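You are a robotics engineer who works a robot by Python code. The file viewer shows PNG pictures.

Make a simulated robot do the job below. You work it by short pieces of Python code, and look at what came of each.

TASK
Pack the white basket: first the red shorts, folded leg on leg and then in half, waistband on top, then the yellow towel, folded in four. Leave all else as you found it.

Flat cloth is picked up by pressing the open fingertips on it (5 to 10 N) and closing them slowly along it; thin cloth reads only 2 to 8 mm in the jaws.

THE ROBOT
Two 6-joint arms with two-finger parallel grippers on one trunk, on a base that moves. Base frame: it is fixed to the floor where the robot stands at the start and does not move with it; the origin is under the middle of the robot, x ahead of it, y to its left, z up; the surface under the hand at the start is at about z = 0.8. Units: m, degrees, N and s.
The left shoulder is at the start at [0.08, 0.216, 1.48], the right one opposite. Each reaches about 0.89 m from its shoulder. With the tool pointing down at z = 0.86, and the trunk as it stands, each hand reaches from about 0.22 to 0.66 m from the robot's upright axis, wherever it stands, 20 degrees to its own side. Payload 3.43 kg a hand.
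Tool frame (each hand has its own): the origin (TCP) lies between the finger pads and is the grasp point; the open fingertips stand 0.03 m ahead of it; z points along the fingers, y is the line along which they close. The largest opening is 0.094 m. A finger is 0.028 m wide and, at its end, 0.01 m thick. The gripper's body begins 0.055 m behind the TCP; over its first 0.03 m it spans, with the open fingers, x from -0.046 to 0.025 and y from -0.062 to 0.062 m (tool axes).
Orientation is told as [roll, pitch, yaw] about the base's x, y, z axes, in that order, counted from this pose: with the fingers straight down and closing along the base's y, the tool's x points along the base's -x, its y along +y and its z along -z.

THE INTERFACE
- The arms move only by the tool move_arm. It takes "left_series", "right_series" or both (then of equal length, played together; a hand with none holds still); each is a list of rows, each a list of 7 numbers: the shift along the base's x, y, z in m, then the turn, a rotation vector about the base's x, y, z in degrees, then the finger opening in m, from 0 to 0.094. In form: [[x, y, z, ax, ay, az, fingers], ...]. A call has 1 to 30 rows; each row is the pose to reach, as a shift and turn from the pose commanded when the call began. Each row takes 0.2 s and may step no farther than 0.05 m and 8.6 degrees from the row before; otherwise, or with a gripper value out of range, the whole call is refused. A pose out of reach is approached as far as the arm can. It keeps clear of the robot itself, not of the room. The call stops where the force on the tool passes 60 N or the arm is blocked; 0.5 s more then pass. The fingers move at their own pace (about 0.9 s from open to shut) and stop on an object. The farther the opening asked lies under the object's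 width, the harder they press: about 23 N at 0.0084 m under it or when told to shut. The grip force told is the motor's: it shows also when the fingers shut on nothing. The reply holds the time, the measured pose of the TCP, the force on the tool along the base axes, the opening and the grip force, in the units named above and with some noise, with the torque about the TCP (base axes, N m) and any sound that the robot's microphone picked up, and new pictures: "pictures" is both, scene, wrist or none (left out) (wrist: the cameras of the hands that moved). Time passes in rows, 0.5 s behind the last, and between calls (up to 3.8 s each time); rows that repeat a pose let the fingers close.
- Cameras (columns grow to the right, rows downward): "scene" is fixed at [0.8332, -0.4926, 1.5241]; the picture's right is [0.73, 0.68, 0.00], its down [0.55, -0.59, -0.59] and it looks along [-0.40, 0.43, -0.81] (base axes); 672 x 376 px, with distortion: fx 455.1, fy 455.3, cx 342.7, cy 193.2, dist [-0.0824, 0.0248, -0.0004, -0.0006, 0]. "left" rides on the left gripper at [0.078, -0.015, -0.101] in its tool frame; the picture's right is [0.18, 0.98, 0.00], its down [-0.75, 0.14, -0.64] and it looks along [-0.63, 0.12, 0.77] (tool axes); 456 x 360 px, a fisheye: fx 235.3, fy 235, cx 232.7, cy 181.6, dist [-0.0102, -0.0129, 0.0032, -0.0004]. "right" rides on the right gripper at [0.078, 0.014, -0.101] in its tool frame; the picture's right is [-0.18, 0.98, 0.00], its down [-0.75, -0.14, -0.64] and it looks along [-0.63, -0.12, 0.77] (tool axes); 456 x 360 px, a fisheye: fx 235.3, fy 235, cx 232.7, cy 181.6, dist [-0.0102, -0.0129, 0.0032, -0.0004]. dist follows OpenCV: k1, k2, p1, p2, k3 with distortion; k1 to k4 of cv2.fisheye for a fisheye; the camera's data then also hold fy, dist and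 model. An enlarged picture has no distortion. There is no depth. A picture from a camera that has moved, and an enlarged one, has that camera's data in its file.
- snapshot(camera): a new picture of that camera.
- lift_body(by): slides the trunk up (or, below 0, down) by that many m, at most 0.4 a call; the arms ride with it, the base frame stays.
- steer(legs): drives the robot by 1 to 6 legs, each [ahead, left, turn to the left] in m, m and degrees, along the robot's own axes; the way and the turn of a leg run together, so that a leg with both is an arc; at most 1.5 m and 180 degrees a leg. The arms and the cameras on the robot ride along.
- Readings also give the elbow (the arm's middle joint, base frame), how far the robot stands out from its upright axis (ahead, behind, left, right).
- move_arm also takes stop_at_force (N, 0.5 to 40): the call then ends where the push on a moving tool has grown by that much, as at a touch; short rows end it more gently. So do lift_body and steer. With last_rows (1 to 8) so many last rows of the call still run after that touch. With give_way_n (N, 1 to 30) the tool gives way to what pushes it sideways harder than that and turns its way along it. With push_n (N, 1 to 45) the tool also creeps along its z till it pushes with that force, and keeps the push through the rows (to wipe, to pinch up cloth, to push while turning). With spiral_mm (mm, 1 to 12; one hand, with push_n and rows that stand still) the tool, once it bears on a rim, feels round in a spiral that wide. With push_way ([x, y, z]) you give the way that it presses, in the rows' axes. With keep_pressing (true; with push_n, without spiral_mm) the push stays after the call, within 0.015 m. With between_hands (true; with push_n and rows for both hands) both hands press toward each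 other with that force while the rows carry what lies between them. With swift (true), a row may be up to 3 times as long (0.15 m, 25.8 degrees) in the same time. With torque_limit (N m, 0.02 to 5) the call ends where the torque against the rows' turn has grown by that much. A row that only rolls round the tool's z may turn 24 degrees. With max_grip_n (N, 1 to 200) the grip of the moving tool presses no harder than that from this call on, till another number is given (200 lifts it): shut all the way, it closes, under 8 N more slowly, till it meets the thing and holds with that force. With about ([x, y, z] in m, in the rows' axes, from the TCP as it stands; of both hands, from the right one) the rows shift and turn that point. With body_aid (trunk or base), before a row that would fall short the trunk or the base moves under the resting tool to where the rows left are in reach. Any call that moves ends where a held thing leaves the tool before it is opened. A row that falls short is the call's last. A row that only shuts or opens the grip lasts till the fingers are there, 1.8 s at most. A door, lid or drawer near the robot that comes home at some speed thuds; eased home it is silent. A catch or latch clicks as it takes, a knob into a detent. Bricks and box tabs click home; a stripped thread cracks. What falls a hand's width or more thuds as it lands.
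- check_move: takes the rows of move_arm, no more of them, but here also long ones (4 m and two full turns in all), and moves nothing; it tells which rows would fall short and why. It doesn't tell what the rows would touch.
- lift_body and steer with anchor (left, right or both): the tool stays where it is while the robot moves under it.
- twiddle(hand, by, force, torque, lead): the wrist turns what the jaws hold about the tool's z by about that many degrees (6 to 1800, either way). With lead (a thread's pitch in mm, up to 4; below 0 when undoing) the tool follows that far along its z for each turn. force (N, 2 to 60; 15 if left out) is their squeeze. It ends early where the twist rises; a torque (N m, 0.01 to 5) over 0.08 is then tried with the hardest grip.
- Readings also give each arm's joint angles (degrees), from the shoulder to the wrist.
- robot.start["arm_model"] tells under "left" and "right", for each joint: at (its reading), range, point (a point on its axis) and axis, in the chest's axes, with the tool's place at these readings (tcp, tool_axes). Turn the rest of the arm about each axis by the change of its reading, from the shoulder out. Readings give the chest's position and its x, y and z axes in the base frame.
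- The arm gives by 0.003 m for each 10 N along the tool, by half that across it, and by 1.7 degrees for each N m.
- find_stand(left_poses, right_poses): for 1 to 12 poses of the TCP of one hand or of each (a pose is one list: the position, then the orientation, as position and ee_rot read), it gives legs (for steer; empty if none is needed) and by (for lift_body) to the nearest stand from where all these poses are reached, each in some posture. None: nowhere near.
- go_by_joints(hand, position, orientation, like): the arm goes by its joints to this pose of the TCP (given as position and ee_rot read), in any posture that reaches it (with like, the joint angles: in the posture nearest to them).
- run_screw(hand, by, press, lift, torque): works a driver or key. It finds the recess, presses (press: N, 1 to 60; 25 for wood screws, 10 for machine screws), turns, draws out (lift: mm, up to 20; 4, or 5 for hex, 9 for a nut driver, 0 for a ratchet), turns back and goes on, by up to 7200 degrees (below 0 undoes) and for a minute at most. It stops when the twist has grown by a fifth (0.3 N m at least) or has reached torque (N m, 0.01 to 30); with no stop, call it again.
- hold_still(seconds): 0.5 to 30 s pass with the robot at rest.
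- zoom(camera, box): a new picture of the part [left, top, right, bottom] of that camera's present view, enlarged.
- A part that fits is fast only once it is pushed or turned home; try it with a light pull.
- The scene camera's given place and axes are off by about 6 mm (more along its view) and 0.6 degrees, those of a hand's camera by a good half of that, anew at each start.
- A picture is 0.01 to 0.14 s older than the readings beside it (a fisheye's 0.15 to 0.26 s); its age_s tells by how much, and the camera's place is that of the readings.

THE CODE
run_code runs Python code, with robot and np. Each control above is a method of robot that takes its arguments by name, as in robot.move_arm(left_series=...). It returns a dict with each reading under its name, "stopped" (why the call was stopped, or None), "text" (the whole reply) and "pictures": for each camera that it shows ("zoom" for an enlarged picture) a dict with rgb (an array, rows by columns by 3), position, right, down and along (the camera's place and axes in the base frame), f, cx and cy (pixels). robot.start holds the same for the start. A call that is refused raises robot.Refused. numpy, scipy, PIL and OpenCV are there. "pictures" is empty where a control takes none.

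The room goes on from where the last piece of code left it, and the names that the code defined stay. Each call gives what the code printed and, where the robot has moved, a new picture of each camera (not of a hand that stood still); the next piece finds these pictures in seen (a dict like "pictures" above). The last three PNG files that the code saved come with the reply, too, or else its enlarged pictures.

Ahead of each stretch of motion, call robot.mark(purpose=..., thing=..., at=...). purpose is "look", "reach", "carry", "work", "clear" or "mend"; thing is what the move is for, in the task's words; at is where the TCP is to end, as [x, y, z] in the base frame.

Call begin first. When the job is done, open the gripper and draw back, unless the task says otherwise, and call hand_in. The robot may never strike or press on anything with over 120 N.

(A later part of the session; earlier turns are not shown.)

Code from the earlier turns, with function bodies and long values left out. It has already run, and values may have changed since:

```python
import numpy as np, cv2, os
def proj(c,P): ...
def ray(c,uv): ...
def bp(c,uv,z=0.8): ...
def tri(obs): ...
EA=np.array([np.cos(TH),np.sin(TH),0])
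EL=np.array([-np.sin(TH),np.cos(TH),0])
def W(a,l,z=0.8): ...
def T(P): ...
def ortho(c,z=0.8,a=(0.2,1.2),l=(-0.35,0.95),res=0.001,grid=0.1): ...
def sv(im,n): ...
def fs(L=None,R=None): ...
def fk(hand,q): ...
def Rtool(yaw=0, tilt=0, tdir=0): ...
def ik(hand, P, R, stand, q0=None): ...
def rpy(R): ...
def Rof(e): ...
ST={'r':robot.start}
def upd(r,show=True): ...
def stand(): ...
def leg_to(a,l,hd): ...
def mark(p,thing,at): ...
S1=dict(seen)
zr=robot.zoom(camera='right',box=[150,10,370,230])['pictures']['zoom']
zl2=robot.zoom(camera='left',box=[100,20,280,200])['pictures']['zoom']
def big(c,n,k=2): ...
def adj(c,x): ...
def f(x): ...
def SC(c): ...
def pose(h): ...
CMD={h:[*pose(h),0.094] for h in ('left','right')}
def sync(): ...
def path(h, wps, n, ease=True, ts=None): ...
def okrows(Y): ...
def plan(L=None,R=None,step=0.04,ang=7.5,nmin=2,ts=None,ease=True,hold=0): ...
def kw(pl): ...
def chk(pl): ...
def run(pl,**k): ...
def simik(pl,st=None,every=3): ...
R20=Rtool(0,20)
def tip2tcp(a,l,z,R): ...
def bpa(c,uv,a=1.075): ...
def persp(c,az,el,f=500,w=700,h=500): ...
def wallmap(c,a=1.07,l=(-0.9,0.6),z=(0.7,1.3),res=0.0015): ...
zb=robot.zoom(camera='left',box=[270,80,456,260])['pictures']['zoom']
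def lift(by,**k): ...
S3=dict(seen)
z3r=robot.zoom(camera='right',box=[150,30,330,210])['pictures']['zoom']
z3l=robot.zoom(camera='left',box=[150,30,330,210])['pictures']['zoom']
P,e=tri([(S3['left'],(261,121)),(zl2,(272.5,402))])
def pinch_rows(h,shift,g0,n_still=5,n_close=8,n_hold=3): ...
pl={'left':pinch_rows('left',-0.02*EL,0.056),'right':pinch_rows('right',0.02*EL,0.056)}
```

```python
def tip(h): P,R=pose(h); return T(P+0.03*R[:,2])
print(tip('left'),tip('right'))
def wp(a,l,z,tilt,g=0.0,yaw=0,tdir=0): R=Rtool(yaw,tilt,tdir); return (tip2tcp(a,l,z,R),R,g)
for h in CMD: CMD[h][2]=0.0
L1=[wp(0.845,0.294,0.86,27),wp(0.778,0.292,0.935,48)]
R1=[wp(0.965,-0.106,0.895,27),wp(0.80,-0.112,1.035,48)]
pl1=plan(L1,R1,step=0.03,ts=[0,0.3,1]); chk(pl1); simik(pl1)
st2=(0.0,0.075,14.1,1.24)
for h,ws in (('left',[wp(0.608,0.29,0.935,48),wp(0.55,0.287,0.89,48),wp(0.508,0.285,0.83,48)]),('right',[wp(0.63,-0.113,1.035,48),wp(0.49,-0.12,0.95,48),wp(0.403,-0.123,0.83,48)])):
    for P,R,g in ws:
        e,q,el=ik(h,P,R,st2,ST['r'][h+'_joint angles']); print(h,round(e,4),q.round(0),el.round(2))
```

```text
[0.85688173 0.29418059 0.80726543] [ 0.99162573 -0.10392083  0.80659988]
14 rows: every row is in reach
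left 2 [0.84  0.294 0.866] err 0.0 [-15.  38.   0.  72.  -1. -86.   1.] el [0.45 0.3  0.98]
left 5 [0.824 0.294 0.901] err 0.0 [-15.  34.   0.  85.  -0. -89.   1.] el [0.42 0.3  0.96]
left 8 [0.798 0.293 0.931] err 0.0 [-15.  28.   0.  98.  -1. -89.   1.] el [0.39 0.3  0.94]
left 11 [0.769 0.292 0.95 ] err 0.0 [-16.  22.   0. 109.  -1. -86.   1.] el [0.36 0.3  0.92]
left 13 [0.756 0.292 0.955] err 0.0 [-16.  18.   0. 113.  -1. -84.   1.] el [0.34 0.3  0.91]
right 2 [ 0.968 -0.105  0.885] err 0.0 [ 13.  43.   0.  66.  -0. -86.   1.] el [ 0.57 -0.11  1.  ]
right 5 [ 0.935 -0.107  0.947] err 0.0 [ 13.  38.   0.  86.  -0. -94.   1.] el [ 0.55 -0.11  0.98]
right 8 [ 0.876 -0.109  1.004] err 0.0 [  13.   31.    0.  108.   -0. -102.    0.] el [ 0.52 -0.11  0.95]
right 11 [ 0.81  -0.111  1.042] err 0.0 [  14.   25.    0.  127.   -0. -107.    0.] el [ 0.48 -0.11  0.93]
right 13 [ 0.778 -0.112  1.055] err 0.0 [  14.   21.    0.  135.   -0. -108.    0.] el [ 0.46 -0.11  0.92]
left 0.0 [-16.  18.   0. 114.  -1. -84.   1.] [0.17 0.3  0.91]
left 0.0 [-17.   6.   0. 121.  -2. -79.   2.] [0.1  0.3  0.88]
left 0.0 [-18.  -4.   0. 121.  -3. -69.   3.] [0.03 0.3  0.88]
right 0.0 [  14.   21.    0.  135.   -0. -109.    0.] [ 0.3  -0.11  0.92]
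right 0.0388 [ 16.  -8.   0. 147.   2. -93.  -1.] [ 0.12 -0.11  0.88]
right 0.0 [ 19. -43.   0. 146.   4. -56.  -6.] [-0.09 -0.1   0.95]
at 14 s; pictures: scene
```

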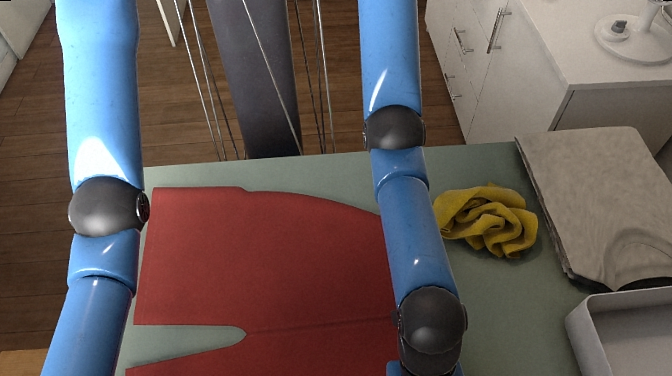

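```python
L1=[wp(0.847,0.294,0.853,27),wp(0.800,0.292,0.915,43)]
R1=[wp(0.970,-0.106,0.89,27),wp(0.822,-0.112,1.03,43)]
pl1=plan(L1,R1,step=0.03,ts=[0,0.3,1]); chk(pl1)
mark('work','red shorts, fold leg on leg',(0.39,-0.123,0.85))
r=run(pl1)
```

```text
13 rows: every row is in reach
t=16.7 stopped=None
 left: T=[0.7807, 0.2903, 0.9308] rpy=[-0.1, -42.6, -42.0] F=[0.8, -2.9, -1.7] w=0.0043 g=22.7 q=[-15.9, 22.5, 0.0, 104.7, -1.1, -84.6, 1.5] el=[0.37, 0.3, 0.92]
 right: T=[0.8023, -0.11, 1.0463] rpy=[-0.1, -42.5, -41.8] F=[-1.2, 1.8, -3.1] w=0.0037 g=20.0 q=[13.5, 25.7, 0.0, 127.9, -0.3, -111.0, 0.1] el=[0.49, -0.11, 0.93]
 stand=[0.168, 0.075, 14.1, 1.24] ["left joints allow a turn about the tool's z of: [170.0, -170.0]", "right joints allow a turn about the tool's z of: [170.0, -170.0]"]
 resync left 0.0065
 resync right 0.006
at 17 s; pictures: scene, right, left
```

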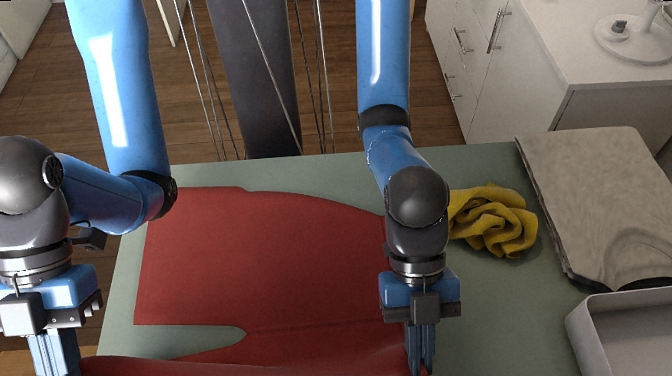

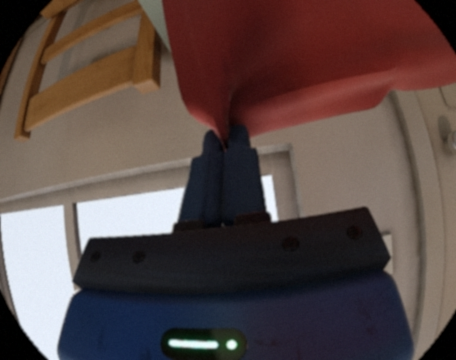

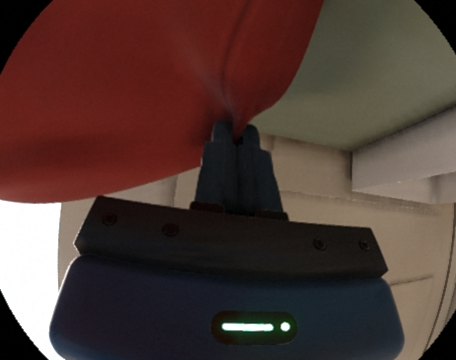

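```python
def steer_to(a,l,hd,**k):
    lg=leg_to(a,l,hd); print('leg',np.round(lg,3))
    r=upd(robot.steer(legs=[lg],**k)); sync(); return r
s=stand()
r=steer_to(s[0]-0.22,s[1]-0.003,s[2])
print(tip('left'),tip('right'))
```

```text
leg [-0.214  0.051  0.   ]
t=19.9 stopped=None
 left: T=[0.5606, 0.2871, 0.9309] rpy=[-0.1, -42.6, -42.1] F=[-0.8, -1.8, -1.8] w=0.0043 g=22.8 q=[-15.8, 22.5, 0.0, 104.6, -1.1, -84.6, 1.5] el=[0.15, 0.3, 0.92]
 right: T=[0.5813, -0.1135, 1.0461] rpy=[-0.1, -42.6, -41.8] F=[-0.2, -1.2, 0.9] w=0.0037 g=20.7 q=[13.6, 25.6, 0.0, 127.9, -0.2, -110.9, 0.1] el=[0.27, -0.11, 0.93]
 stand=[-0.054, 0.073, 13.9, 1.24] []
[0.58092371 0.28697117 0.90881712] [ 0.6016397  -0.11343451  1.02401712]
at 20 s; pictures: scene, right, left
```

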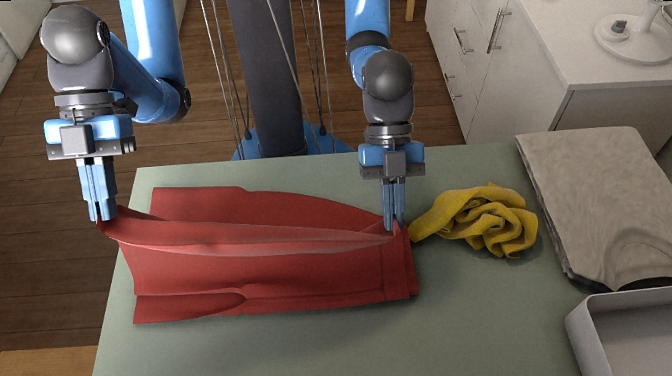

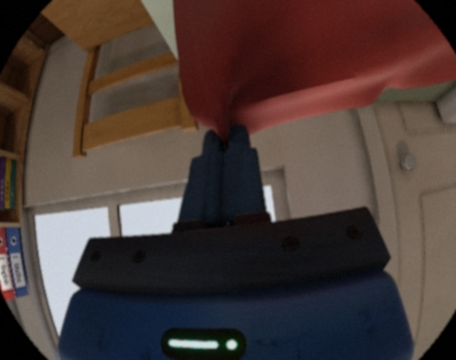

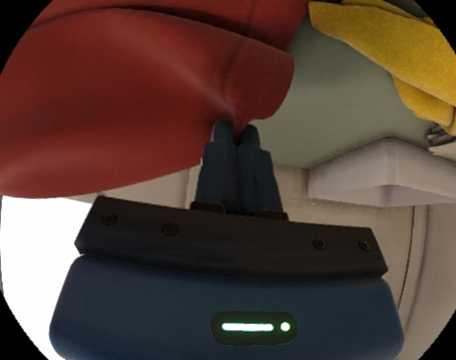

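```python
def zs_(box,n='a',k=2):
    z=SC(robot.zoom(camera='scene',box=box)['pictures']['zoom']); big(z,n,k); return z
z=zs_([80,160,440,360])
sv(ortho(z,z=0.808,a=(0.3,0.8),l=(-0.3,0.5),grid=0.05),'b')
```

```text
at 21 s; pictures: a.png, b.png
```

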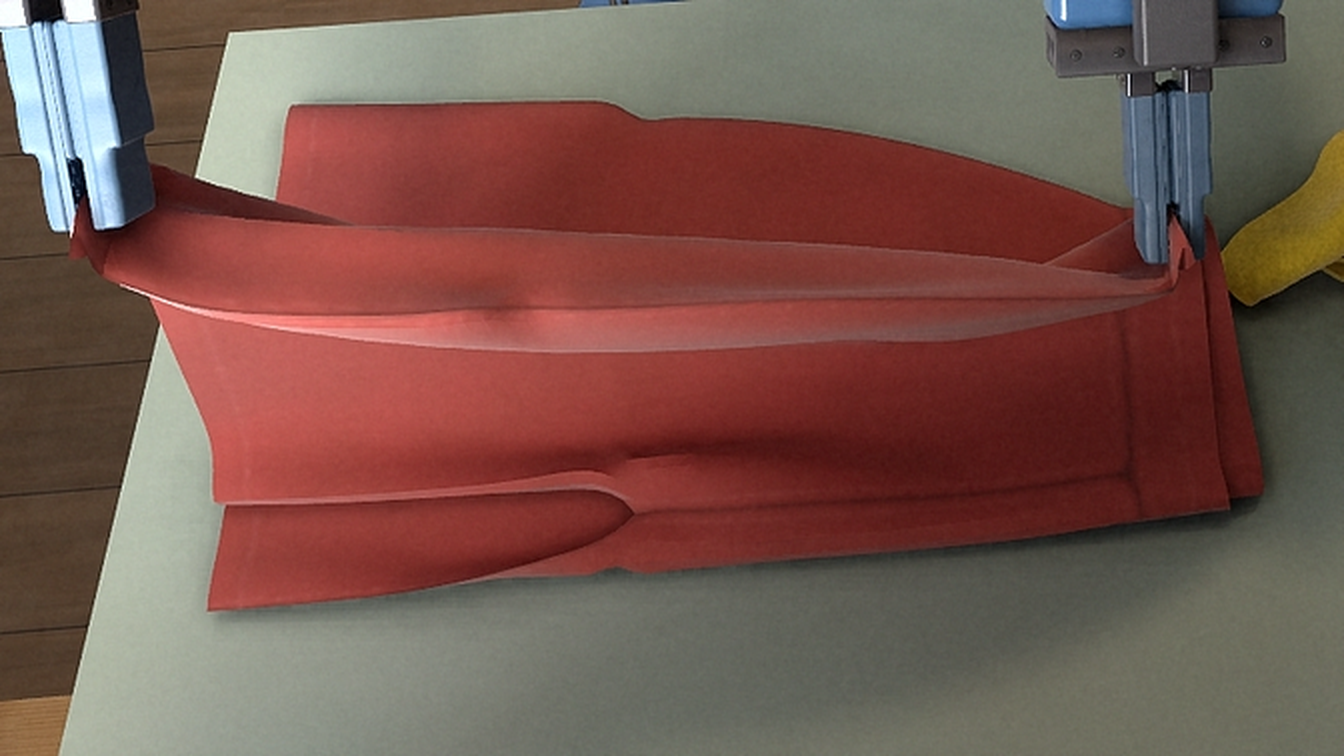

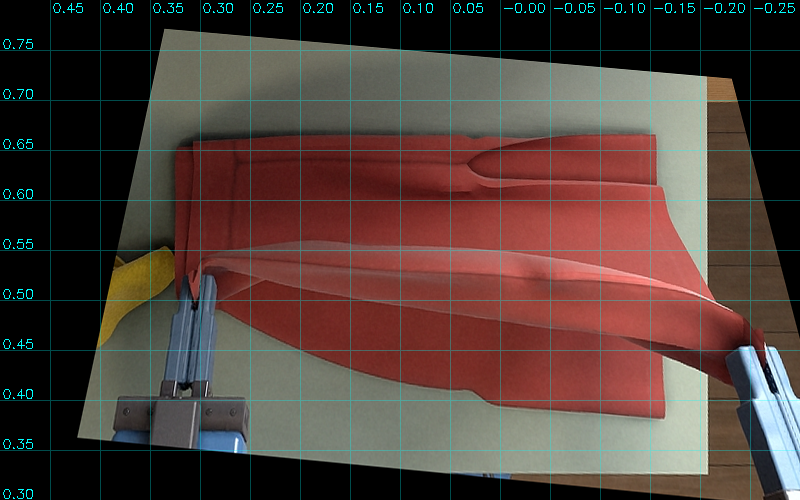

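```python
pl=plan([wp(0.596,0.288,0.885,45),wp(0.590,0.287,0.862,46)],[wp(0.565,-0.116,0.945,45),wp(0.495,-0.122,0.872,46)],step=0.025,ts=[0,0.5,1]); chk(pl)
r=run(pl)
z=zs_([80,160,440,360])
sv(ortho(z,z=0.815,a=(0.3,0.8),l=(-0.3,0.5),grid=0.05),'b')
```

```text
10 rows: every row is in reach
t=23.4 stopped=None
 left: T=[0.5683, 0.2864, 0.8836] rpy=[-0.4, -46.0, -41.9] F=[-1.1, -2.8, -0.6] w=0.0045 g=23.2 q=[-15.8, 18.5, 0.0, 99.7, -1.1, -72.3, 1.7] el=[0.12, 0.3, 0.91]
 right: T=[0.4732, -0.122, 0.8933] rpy=[0.3, -46.1, -42.0] F=[1.9, -1.2, -0.4] w=0.0039 g=20.7 q=[15.6, -10.5, 0.0, 136.8, 1.5, -80.2, -1.3] el=[0.05, -0.12, 0.88]
 stand=[-0.054, 0.073, 13.9, 1.24] ["left joints allow a turn about the tool's z of: [170.0, -170.0]", "right joints allow a turn about the tool's z of: [170.0, -170.0]"]
at 23 s; pictures: scene, right, left, a.png, b.png
```

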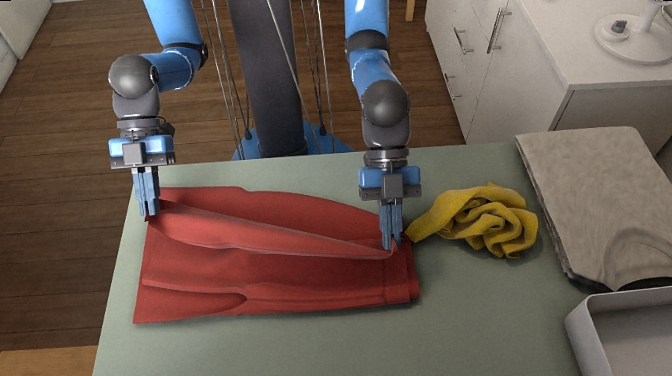

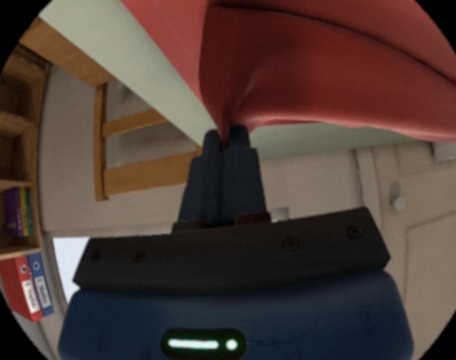

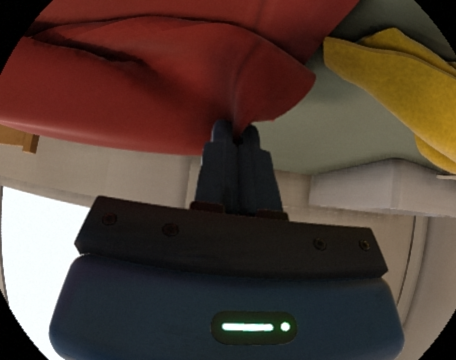

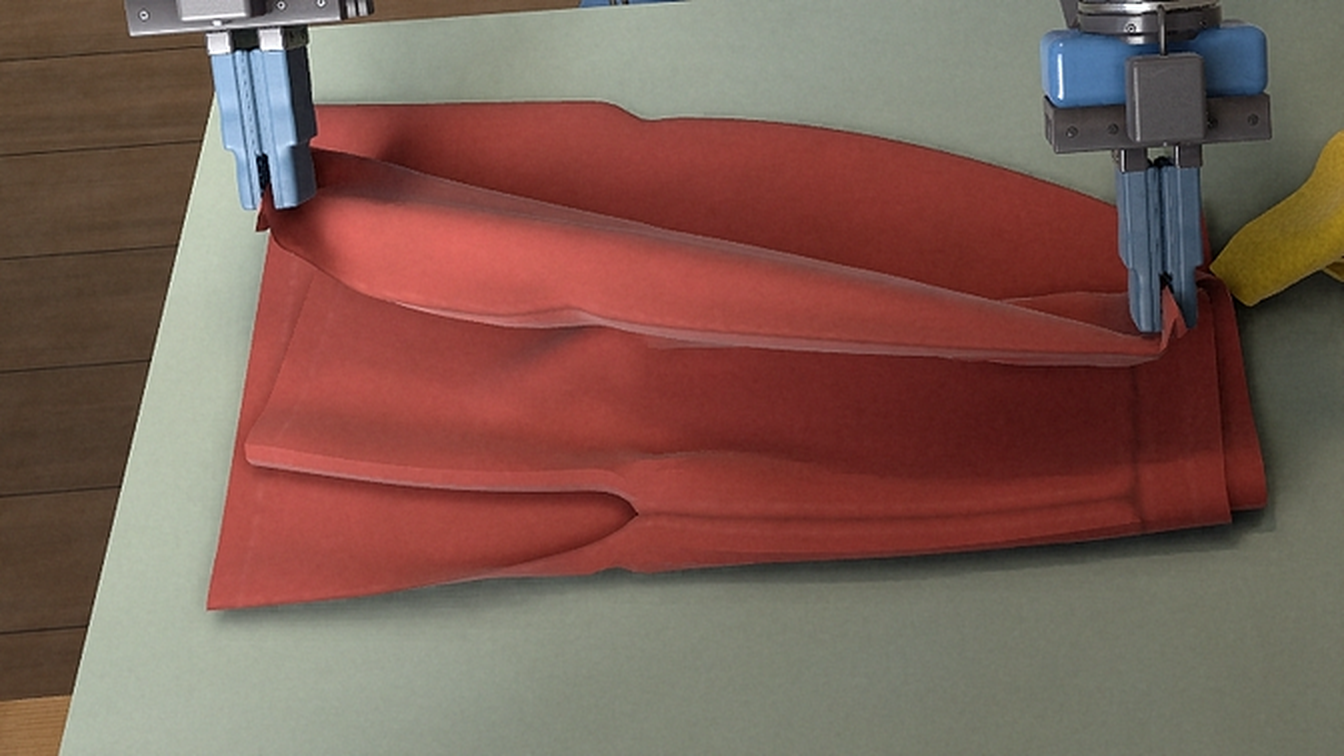

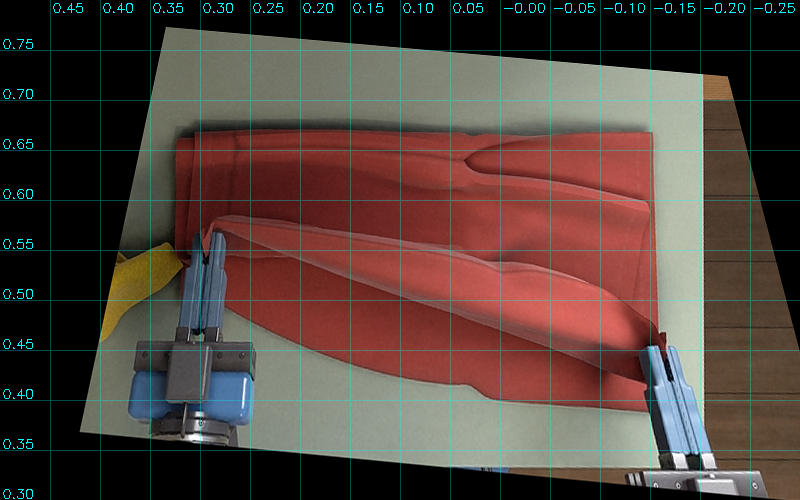

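```python
mark('mend','red shorts, fold leg on leg',(0.65,-0.118,1.05))
pl=plan([wp(0.635,0.289,0.905,60),wp(0.695,0.291,0.935,75)],[wp(0.565,-0.12,0.975,60),wp(0.675,-0.117,1.045,75)],step=0.03,ts=[0,0.5,1]); chk(pl); simik(pl)
r=run(pl)
z=zs_([60,160,440,376])
sv(ortho(z,z=0.815,a=(0.3,0.8),l=(-0.3,0.5),grid=0.05),'b')
```

```text
10 rows: every row is in reach
left 2 [0.587 0.288 0.904] err 0.0 [-16.  19.   0.  99.  -1. -65.   2.] el [0.13 0.3  0.91]
left 5 [0.622 0.29  0.927] err 0.0 [-15.  21.   0.  95.  -2. -52.   2.] el [0.14 0.3  0.91]
left 8 [0.658 0.291 0.941] err 0.0 [-15.  24.   0.  87.  -2. -37.   2.] el [0.15 0.3  0.92]
left 9 [0.666 0.291 0.943] err 0.0 [-15.  25.   0.  85.  -2. -34.   2.] el [0.16 0.3  0.93]
right 2 [ 0.502 -0.121  0.947] err 0.0 [ 15.  -4.   0. 138.   1. -81.  -1.] el [ 0.08 -0.12  0.88]
right 5 [ 0.562 -0.119  1.009] err 0.0 [ 14.   5.   0. 135.   0. -76.  -0.] el [ 0.14 -0.12  0.88]
right 8 [ 0.63  -0.117  1.047] err 0.0 [ 14.  13.   0. 125.   0. -65.  -0.] el [ 0.19 -0.12  0.9 ]
right 9 [ 0.646 -0.117  1.053] err 0.0 [ 14.  15.   0. 122.  -0. -62.   0.] el [ 0.2  -0.12  0.9 ]
t=26.6 stopped=None
 left: T=[0.6652, 0.2921, 0.9428] rpy=[-0.2, -75.1, -42.0] F=[-1.6, -3.7, -1.9] w=0.0043 g=22.9 q=[-15.1, 24.1, 0.0, 85.4, -1.6, -34.4, 1.6] el=[0.16, 0.3, 0.92]
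 right: T=[0.6462, -0.1166, 1.0528] rpy=[0.2, -74.9, -42.3] F=[0.7, -0.2, 0.3] w=0.0037 g=20.6 q=[14.0, 14.6, 0.0, 122.5, 0.0, -62.2, 0.0] el=[0.2, -0.12, 0.9]
 stand=[-0.054, 0.073, 13.9, 1.24] ["left joints allow a turn about the tool's z of: [170.0, -170.0]", "right joints allow a turn about the tool's z of: [170.0, -170.0]"]
at 27 s; pictures: scene, right, left, a.png, b.png
```

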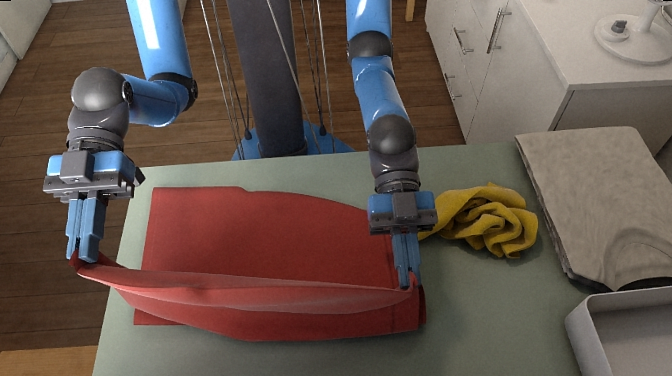

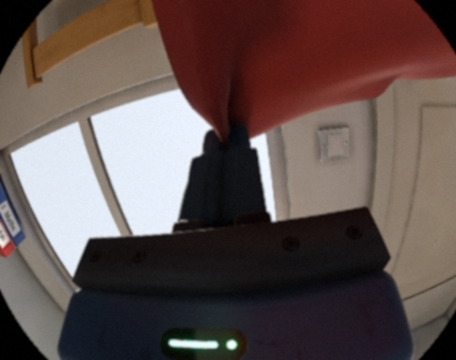

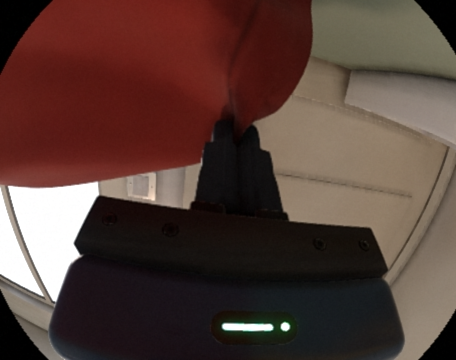

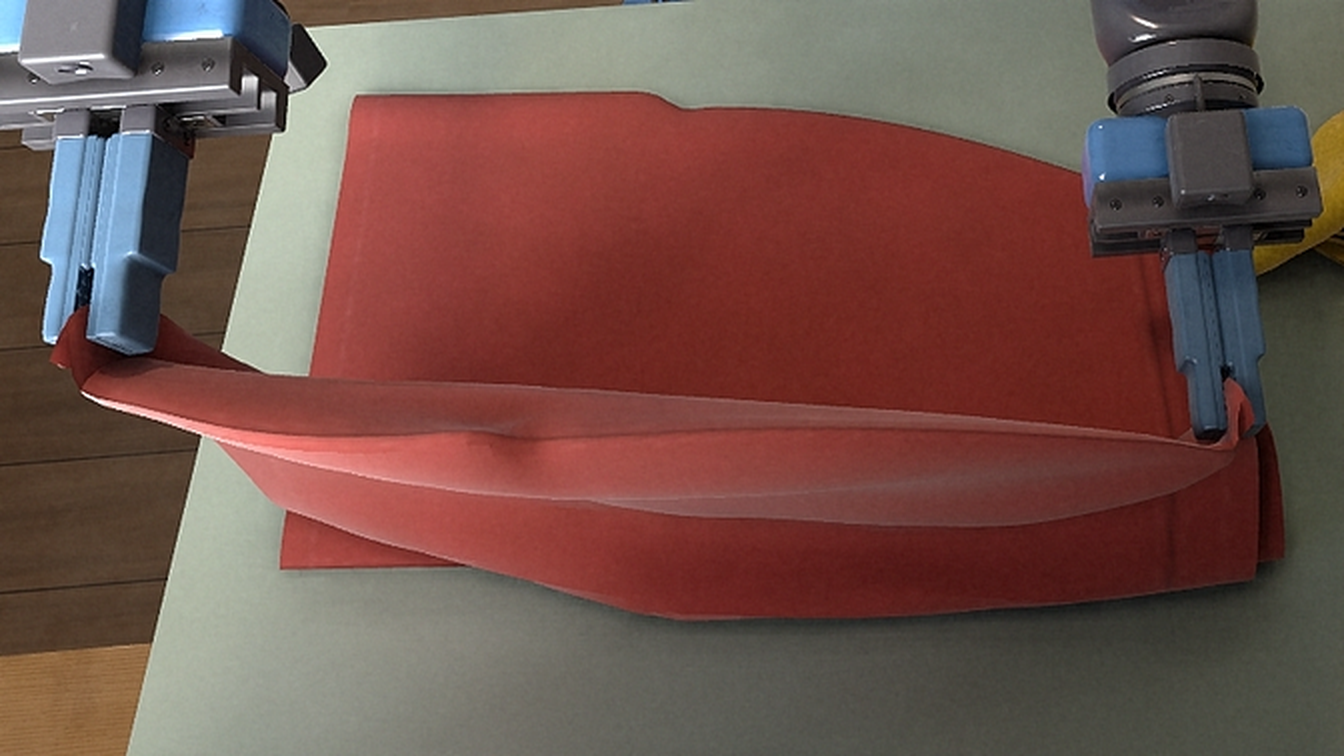

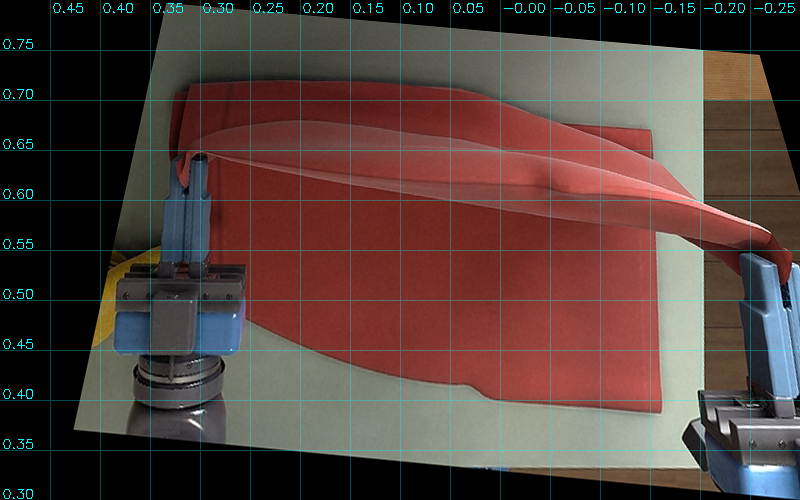

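```python
pl=plan([wp(0.668,0.289,0.915,75),wp(0.635,0.287,0.90,75)],[wp(0.62,-0.12,0.97,75),wp(0.55,-0.123,0.905,75)],step=0.025,ts=[0,0.5,1]); chk(pl)
r=run(pl)
z=zs_([80,160,440,360])
sv(ortho(z,z=0.815,a=(0.3,0.8),l=(-0.3,0.5),grid=0.05),'b')
```

```text
10 rows: every row is in reach
t=29.8 stopped=None
 left: T=[0.6047, 0.2873, 0.9075] rpy=[-0.1, -75.1, -42.1] F=[-1.6, -3.1, -1.2] w=0.0045 g=22.5 q=[-15.9, 13.4, 0.0, 94.8, -3.0, -33.1, 3.0] el=[0.09, 0.3, 0.9]
 right: T=[0.5204, -0.1227, 0.9128] rpy=[0.4, -75.0, -42.4] F=[1.4, 1.5, 0.3] w=0.0039 g=20.9 q=[15.5, -15.8, 0.0, 127.8, 2.5, -37.0, -2.3] el=[0.01, -0.11, 0.88]
 stand=[-0.054, 0.073, 13.9, 1.24] ["left joints allow a turn about the tool's z of: [170.0, -170.0]", "right joints allow a turn about the tool's z of: [170.0, -170.0]"]
at 30 s; pictures: scene, right, left, a.png, b.png
```

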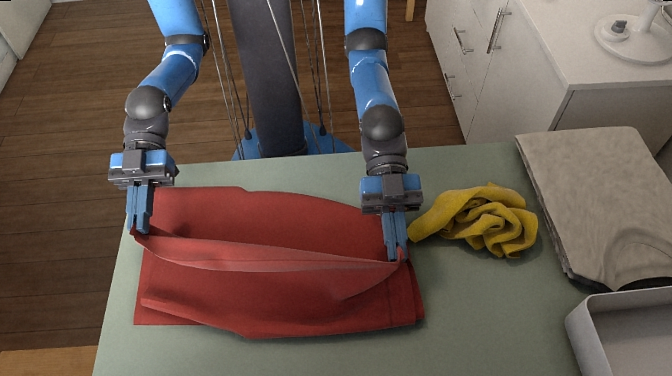

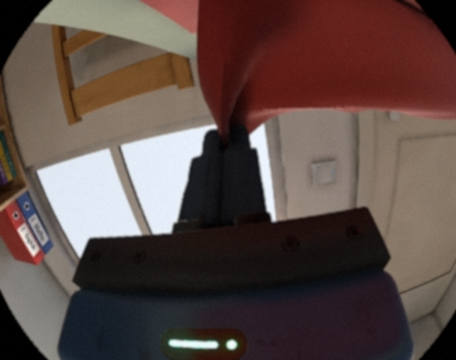

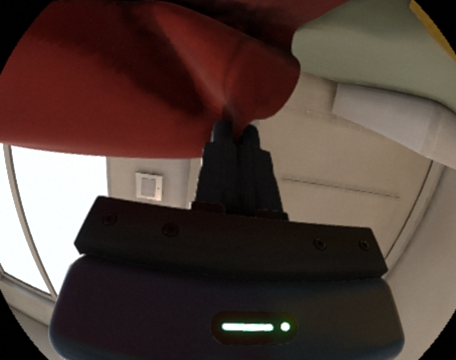

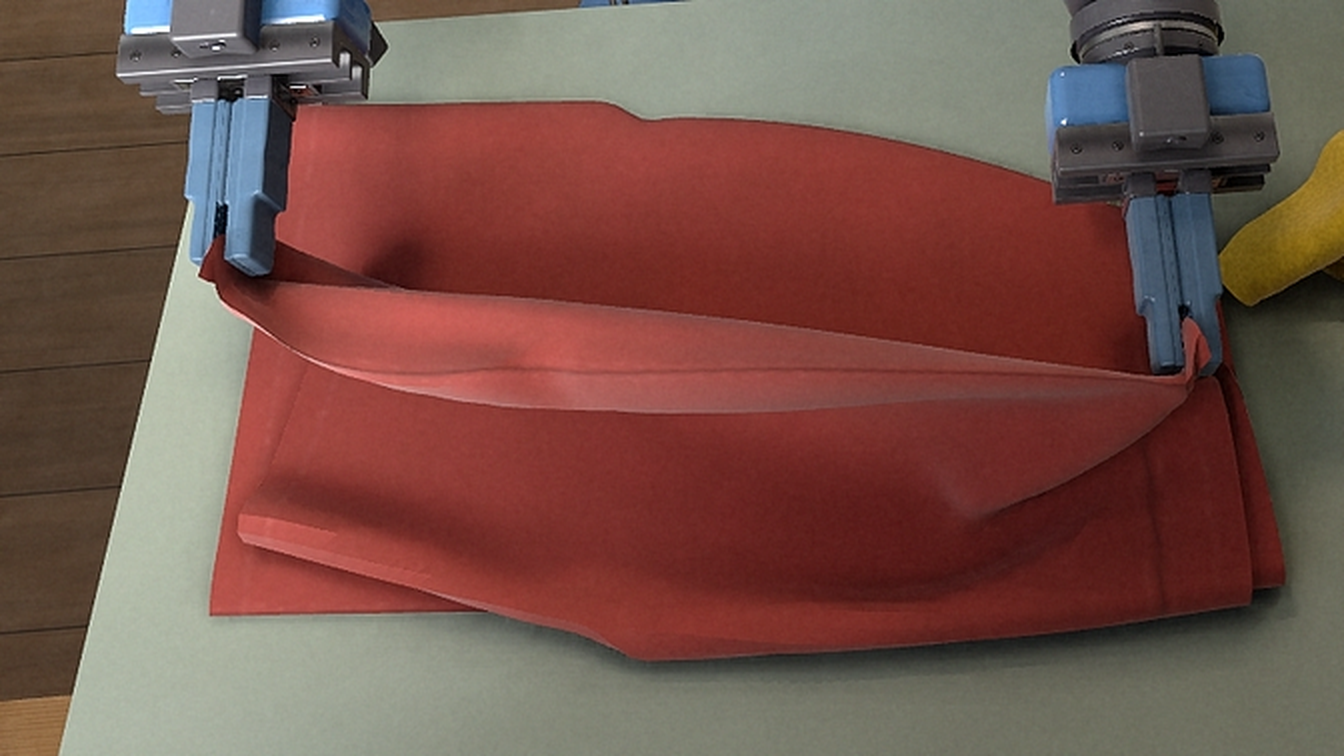

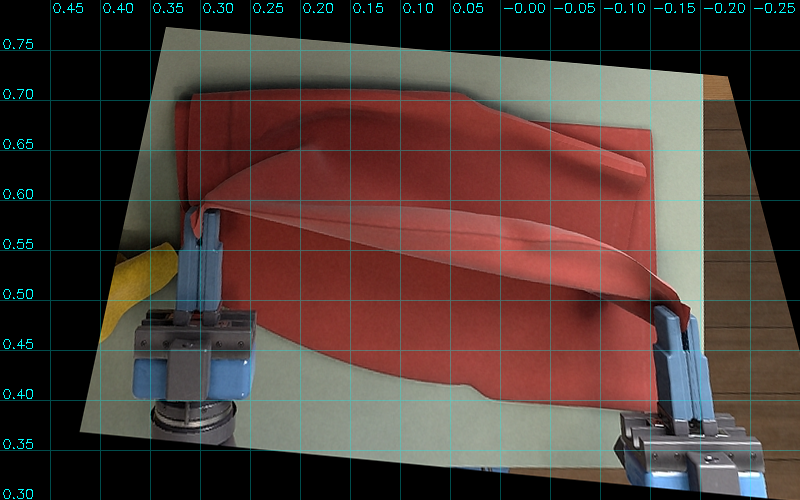

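```python
mark('work','red shorts, fold leg on leg',(0.57,0.287,0.91))
pl=plan([wp(0.602,0.287,0.90,75)],[wp(0.558,-0.125,0.905,75)],step=0.012)
r=run(pl)
z=zs_([80,160,440,360])
sv(ortho(z,z=0.815,a=(0.3,0.8),l=(-0.3,0.5),grid=0.05),'b')
```

```text
t=31.6 stopped=None
 left: T=[0.5722, 0.2881, 0.9074] rpy=[-0.2, -75.1, -42.0] F=[-1.7, -4.2, -1.4] w=0.0043 g=22.1 q=[-15.9, 8.4, 0.0, 101.5, -3.1, -34.8, 3.0] el=[0.06, 0.3, 0.89]
 right: T=[0.5284, -0.1236, 0.9131] rpy=[0.2, -74.9, -42.2] F=[-1.4, -2.1, -1.7] w=0.0037 g=20.9 q=[15.6, -14.5, 0.0, 126.8, 2.6, -37.4, -2.4] el=[0.02, -0.11, 0.88]
 stand=[-0.054, 0.073, 13.9, 1.24] ["left joints allow a turn about the tool's z of: [170.0, -170.0]", "right joints allow a turn about the tool's z of: [170.0, -170.0]"]
at 32 s; pictures: scene, right, left, a.png, b.png
```

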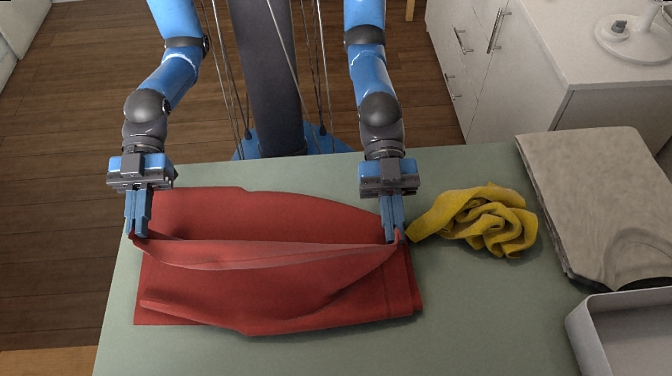

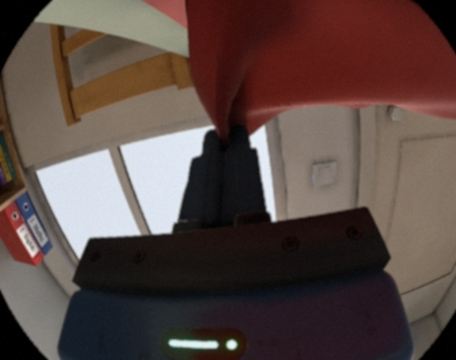

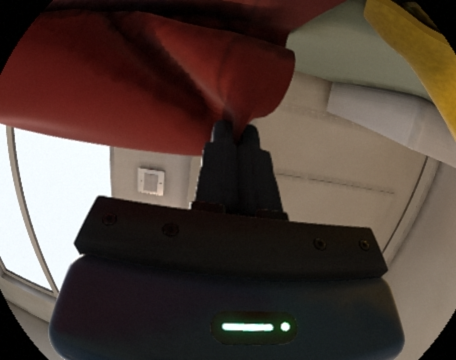

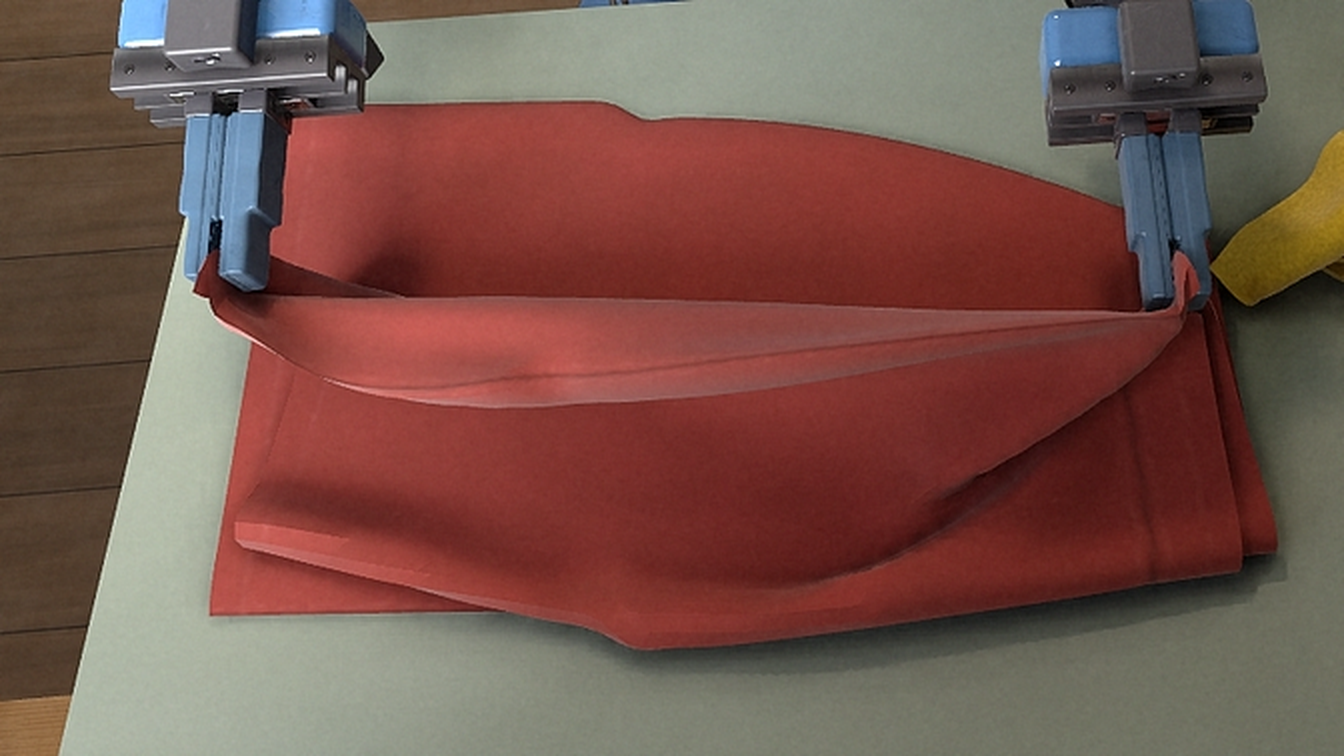

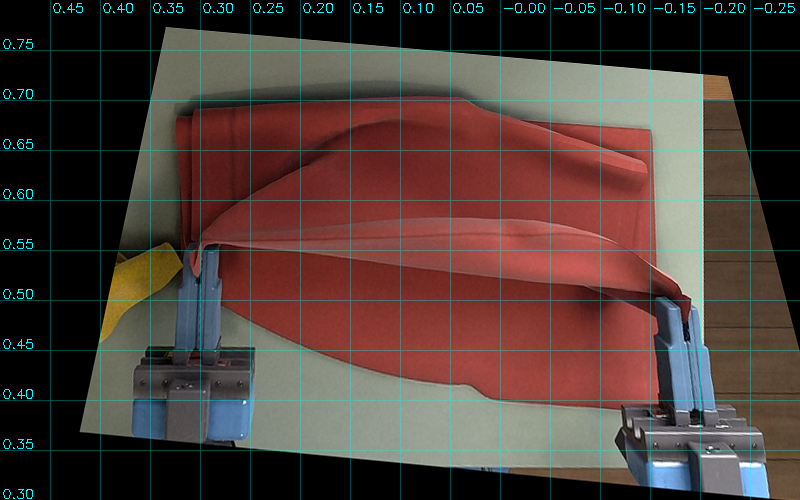

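```python
mark('clear','red shorts',(0.44,-0.13,0.97))
pl=plan([wp(0.545,0.29,0.925,70,0.05),wp(0.47,0.29,0.975,58,0.06)],[wp(0.505,-0.128,0.92,72,0.05),wp(0.44,-0.13,0.955,63,0.06)],step=0.04,ts=[0,0.45,1])
for h in pl:
    pl[h][:,6]=np.maximum(pl[h][:,6],0.045)
    pl[h]=np.vstack([[0,0,0,0,0,0,0.03],pl[h][:1]*np.r_[[0.15]*6,1],pl[h]])
chk(pl); print((pl['right'][:,:3]@EA).round(3))
r=run(pl)
z=zs_([80,160,440,360])
sv(ortho(z,z=0.815,a=(0.3,0.8),l=(-0.3,0.5),grid=0.05),'b')
```

```text
7 rows: right hand would fall short: row 6, 7 (row 6: joint 3 at its end (1 is at the shoulder); short by 0.008 m and 1.0 degrees; no clear posture reaches the last pose from here; it does with the base -0.071 m ahead and 0.071 to the left; it does with the tool turned by [-10.0, 9.0, -27.0] degrees about the base axes; with body_aid the robot looks for a place from which the rows are in reach)
[ 0.    -0.003 -0.017 -0.044 -0.073 -0.099 -0.116]
t=34.3 stopped=None
 left: T=[0.4633, 0.2912, 0.9732] rpy=[0.0, -61.9, -42.1] F=[-1.3, -2.9, -1.7] w=0.0594 g=0.0 q=[-16.0, 2.3, 0.0, 130.9, -1.8, -71.3, 1.5] el=[0.02, 0.3, 0.88]
 right: T=[0.4365, -0.1285, 0.9518] rpy=[0.5, -67.0, -42.5] F=[-1.4, -1.2, -1.5] w=0.0595 g=0.0 q=[18.2, -24.9, 0.0, 146.8, 4.9, -55.0, -4.3] el=[-0.04, -0.11, 0.9]
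 stand=[-0.054, 0.073, 13.9, 1.24] ['right hand out of reach, approached as far as the arm can: row 6 (row 6: joint 3 at its end (1 is at the shoulder); short by 0.008 m and 1.0 degrees)', "left joints allow a turn about the tool's z of: [170.0, -170.0]", "right joints allow a turn about the tool's z of: [170.0, -160.0]"]
 resync left 0.0258
 resync right 0.0287
at 34 s; pictures: scene, right, left, a.png, b.png
```

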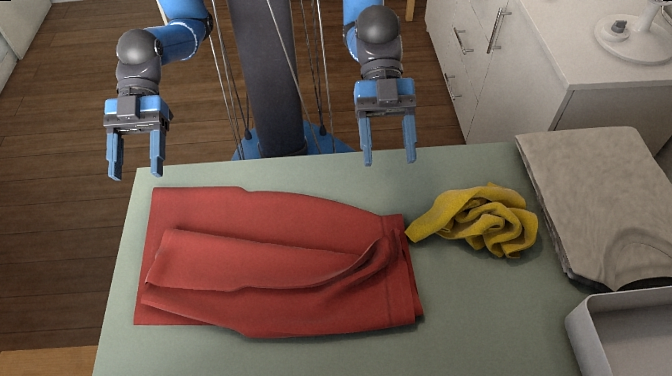

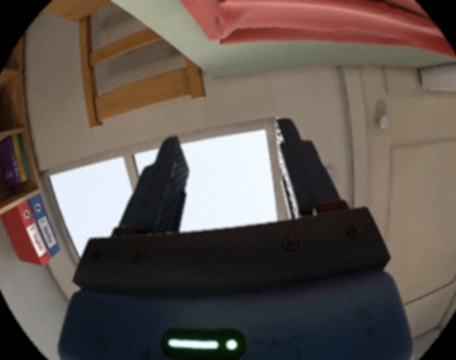

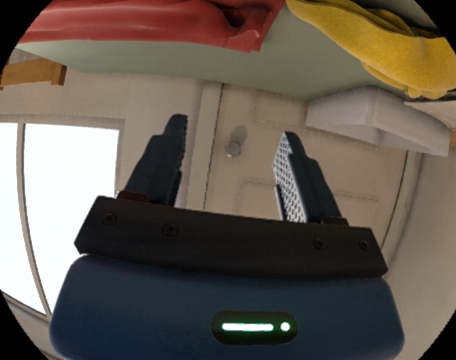

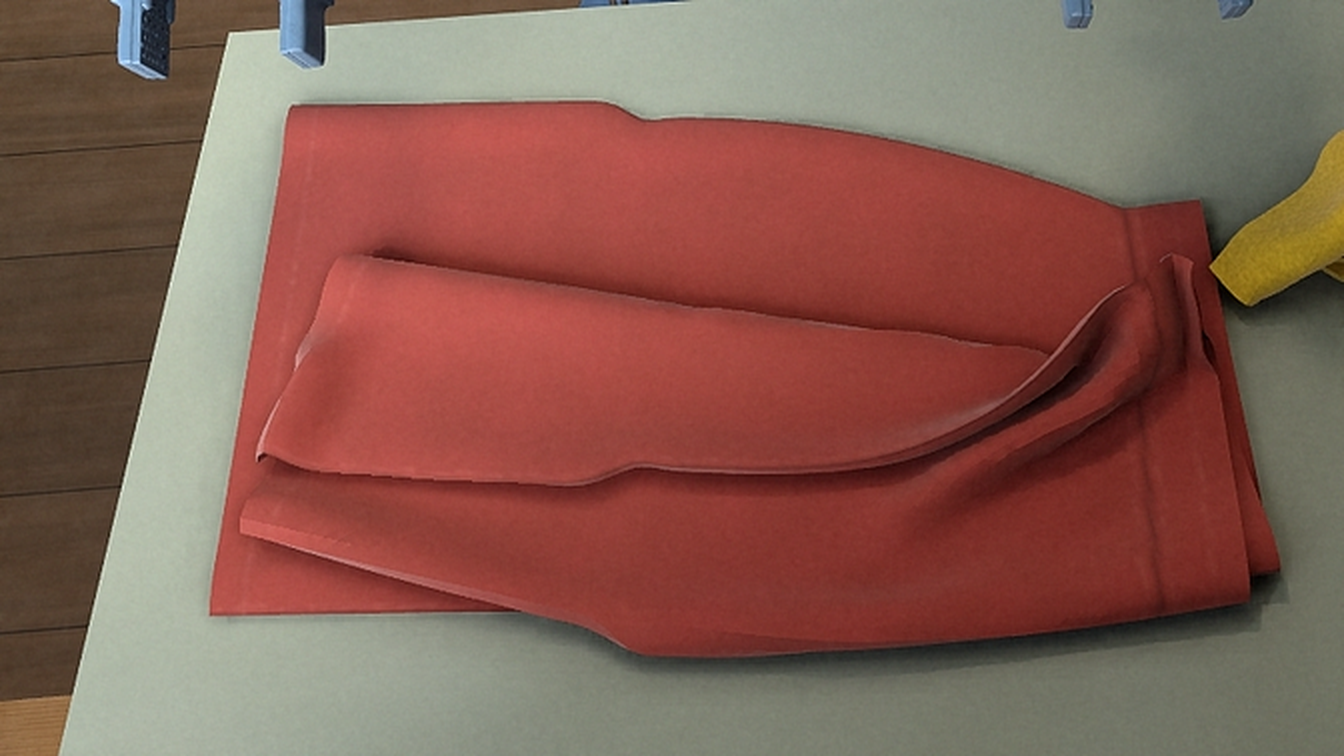

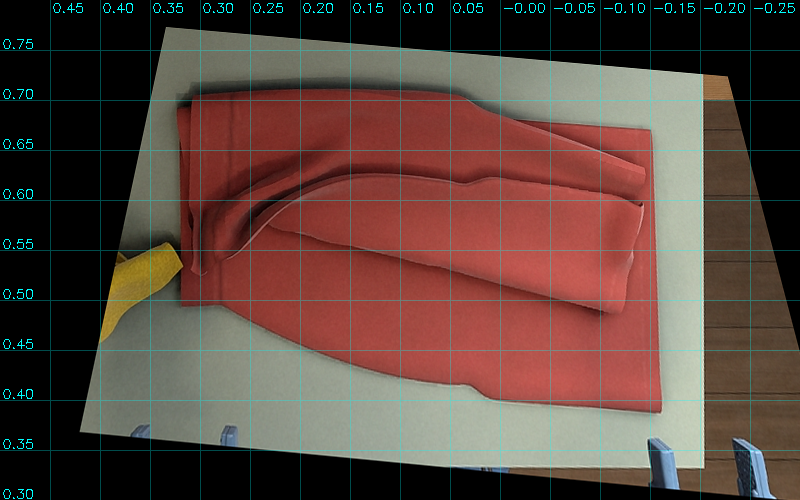

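```python
for st in [(-0.054,0.073,13.9,1.36),(0.03,0.073,10,1.40),(0.03,0.073,10,1.44)]:
    print(st)
    for h,ws in (('left',[wp(0.54,0.3,0.90,0,yaw=-90),wp(0.54,0.3,0.81,0,yaw=-90),wp(0.56,0.31,0.90,10,yaw=-90),wp(0.505,0.30,0.825,30,yaw=-90),wp(0.47,0.085,0.805,0),wp(0.47,0.085,1.08,20)]),
                 ('right',[wp(0.59,-0.115,0.90,0,yaw=90),wp(0.59,-0.115,0.81,0,yaw=90),wp(0.52,-0.13,0.97,10,yaw=90),wp(0.40,-0.14,0.825,30,yaw=90),wp(0.64,0.085,0.805,0),wp(0.64,0.085,1.08,20)])):
        for P,R,g in ws:
            e,q,el=ik(h,P,R,st); print('  ',h,T(P).round(2),round(e,4),q.round(0),el.round(2))
```

```text
(-0.054, 0.073, 13.9, 1.36)
   left [0.54 0.3  0.93] 0.0 [ -14.   38.    0.   66.    0. -104.  -90.] [0.22 0.3  1.1 ]
   left [0.54 0.3  0.84] 0.0 [-14.  38.   0.  49.   0. -87. -90.] [0.22 0.3  1.1 ]
   left [0.55 0.31 0.93] 0.0 [-13.  34.   0.  72.   0. -96. -91.] [0.2  0.31 1.08]
   left [0.49 0.3  0.85] 0.0 [-14.  10.   0.  91.  -0. -70. -90.] [0.07 0.3  1.01]
   left [0.47 0.08 0.84] 0.0 [-37.  32.   0.  58.   0. -91.  23.] [0.18 0.21 1.07]
   left [0.46 0.09 1.11] 0.0213 [ -41.   32.    0.  106.  -11. -115.   21.] [0.17 0.2  1.07]
   right [ 0.59 -0.12  0.93] 0.0 [  14.   28.    0.   82.    0. -110.  -90.] [ 0.28 -0.12  1.06]
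   right [ 0.59 -0.12  0.84] 0.0 [ 14.  27.   0.  69.   0. -95. -90.] [ 0.27 -0.12  1.05]
   right [ 0.51 -0.13  1.  ] 0.0174 [  16.   14.    0.  115.    0. -115.  -92.] [ 0.2  -0.12  1.02]
   right [ 0.38 -0.14  0.85] 0.0 [ 20. -24.   0. 123.   3. -70. -97.] [-0.03 -0.1   1.01]
   right [0.64 0.09 0.84] 0.0 [ -6.  50.   0.  25.   0. -75.  20.] [ 0.36 -0.02  1.16]
   right [0.63 0.09 1.11] 0.0 [  -9.   41.    0.   92.   -8. -114.   18.] [ 0.32 -0.01  1.11]
(0.03, 0.073, 10, 1.4)
   left [0.54 0.3  0.93] 0.0 [ -10.   19.    0.   89.    0. -108.  -90.] [0.23 0.3  1.07]
   left [0.54 0.3  0.84] 0.0 [-10.  19.   0.  74.   0. -92. -90.] [0.22 0.3  1.07]
   left [0.55 0.31 0.93] 0.0 [ -9.  16.   0.  93.   0. -99. -91.] [0.21 0.3  1.06]
   left [0.49 0.3  0.85] 0.0 [-10.  -6.   0. 102.   0. -65. -90.] [0.07 0.3  1.04]
   left [0.47 0.08 0.84] 0.0 [-38.  16.   0.  77.   0. -93.  28.] [0.19 0.24 1.06]
   left [0.46 0.09 1.11] 0.0286 [ -44.   15.    0.  124.  -14. -115.   25.] [0.18 0.23 1.06]
   right [ 0.59 -0.12  0.93] 0.0 [   9.   16.    0.   94.    0. -110.  -89.] [ 0.28 -0.12  1.06]
   right [ 0.59 -0.12  0.84] 0.0 [  9.  14.   0.  80.   0. -94. -89.] [ 0.27 -0.12  1.06]
   right [ 0.51 -0.13  1.  ] 0.0054 [  11.    2.    0.  124.    0. -115.  -91.] [ 0.2  -0.13  1.04]
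   right [ 0.38 -0.14  0.85] 0.0 [ 16. -35.   0. 122.   4. -57. -97.] [-0.03 -0.11  1.08]
   right [0.64 0.09 0.84] 0.0 [-13.  33.   0.  51.   0. -83.  23.] [ 0.35 -0.04  1.11]
   right [0.63 0.09 1.11] 0.0044 [ -17.   29.    0.  105.  -10. -115.   21.] [ 0.33 -0.03  1.1 ]
(0.03, 0.073, 10, 1.44)
   left [0.54 0.3  0.93] 0.0 [ -10.   19.    0.   83.    0. -101.  -90.] [0.22 0.3  1.11]
   left [0.54 0.3  0.84] 0.0 [-10.  20.   0.  65.   0. -85. -90.] [0.23 0.3  1.11]
   left [0.55 0.31 0.93] 0.0 [ -9.  15.   0.  87.   0. -92. -91.] [0.2 0.3 1.1]
   left [0.49 0.3  0.85] 0.0 [-10.  -6.   0.  94.   0. -58. -90.] [0.07 0.3  1.08]
   left [0.47 0.08 0.84] 0.0 [-38.  17.   0.  68.   0. -85.  28.] [0.19 0.23 1.1 ]
   left [0.46 0.09 1.11] 0.0085 [ -44.   14.    0.  120.  -12. -115.   27.] [0.18 0.23 1.1 ]
   right [ 0.59 -0.12  0.93] 0.0 [   9.   15.    0.   89.    0. -103.  -89.] [ 0.27 -0.12  1.1 ]
   right [ 0.59 -0.12  0.84] 0.0 [  9.  15.   0.  72.   0. -87. -89.] [ 0.28 -0.12  1.1 ]
   right [ 0.51 -0.13  1.  ] 0.0 [  11.    0.    0.  119.    0. -109.  -91.] [ 0.18 -0.13  1.08]
   right [ 0.38 -0.14  0.85] 0.0 [ 16. -34.   0. 114.   4. -51. -98.] [-0.02 -0.11  1.12]
   right [0.64 0.09 0.84] 0.0 [-13.  37.   0.  36.   0. -72.  23.] [ 0.37 -0.03  1.17]
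   right [0.63 0.09 1.11] 0.0 [ -17.   26.    0.  102.  -10. -110.   22.] [ 0.32 -0.04  1.13]
at 34 s; pictures: none, as the robot has not moved
```

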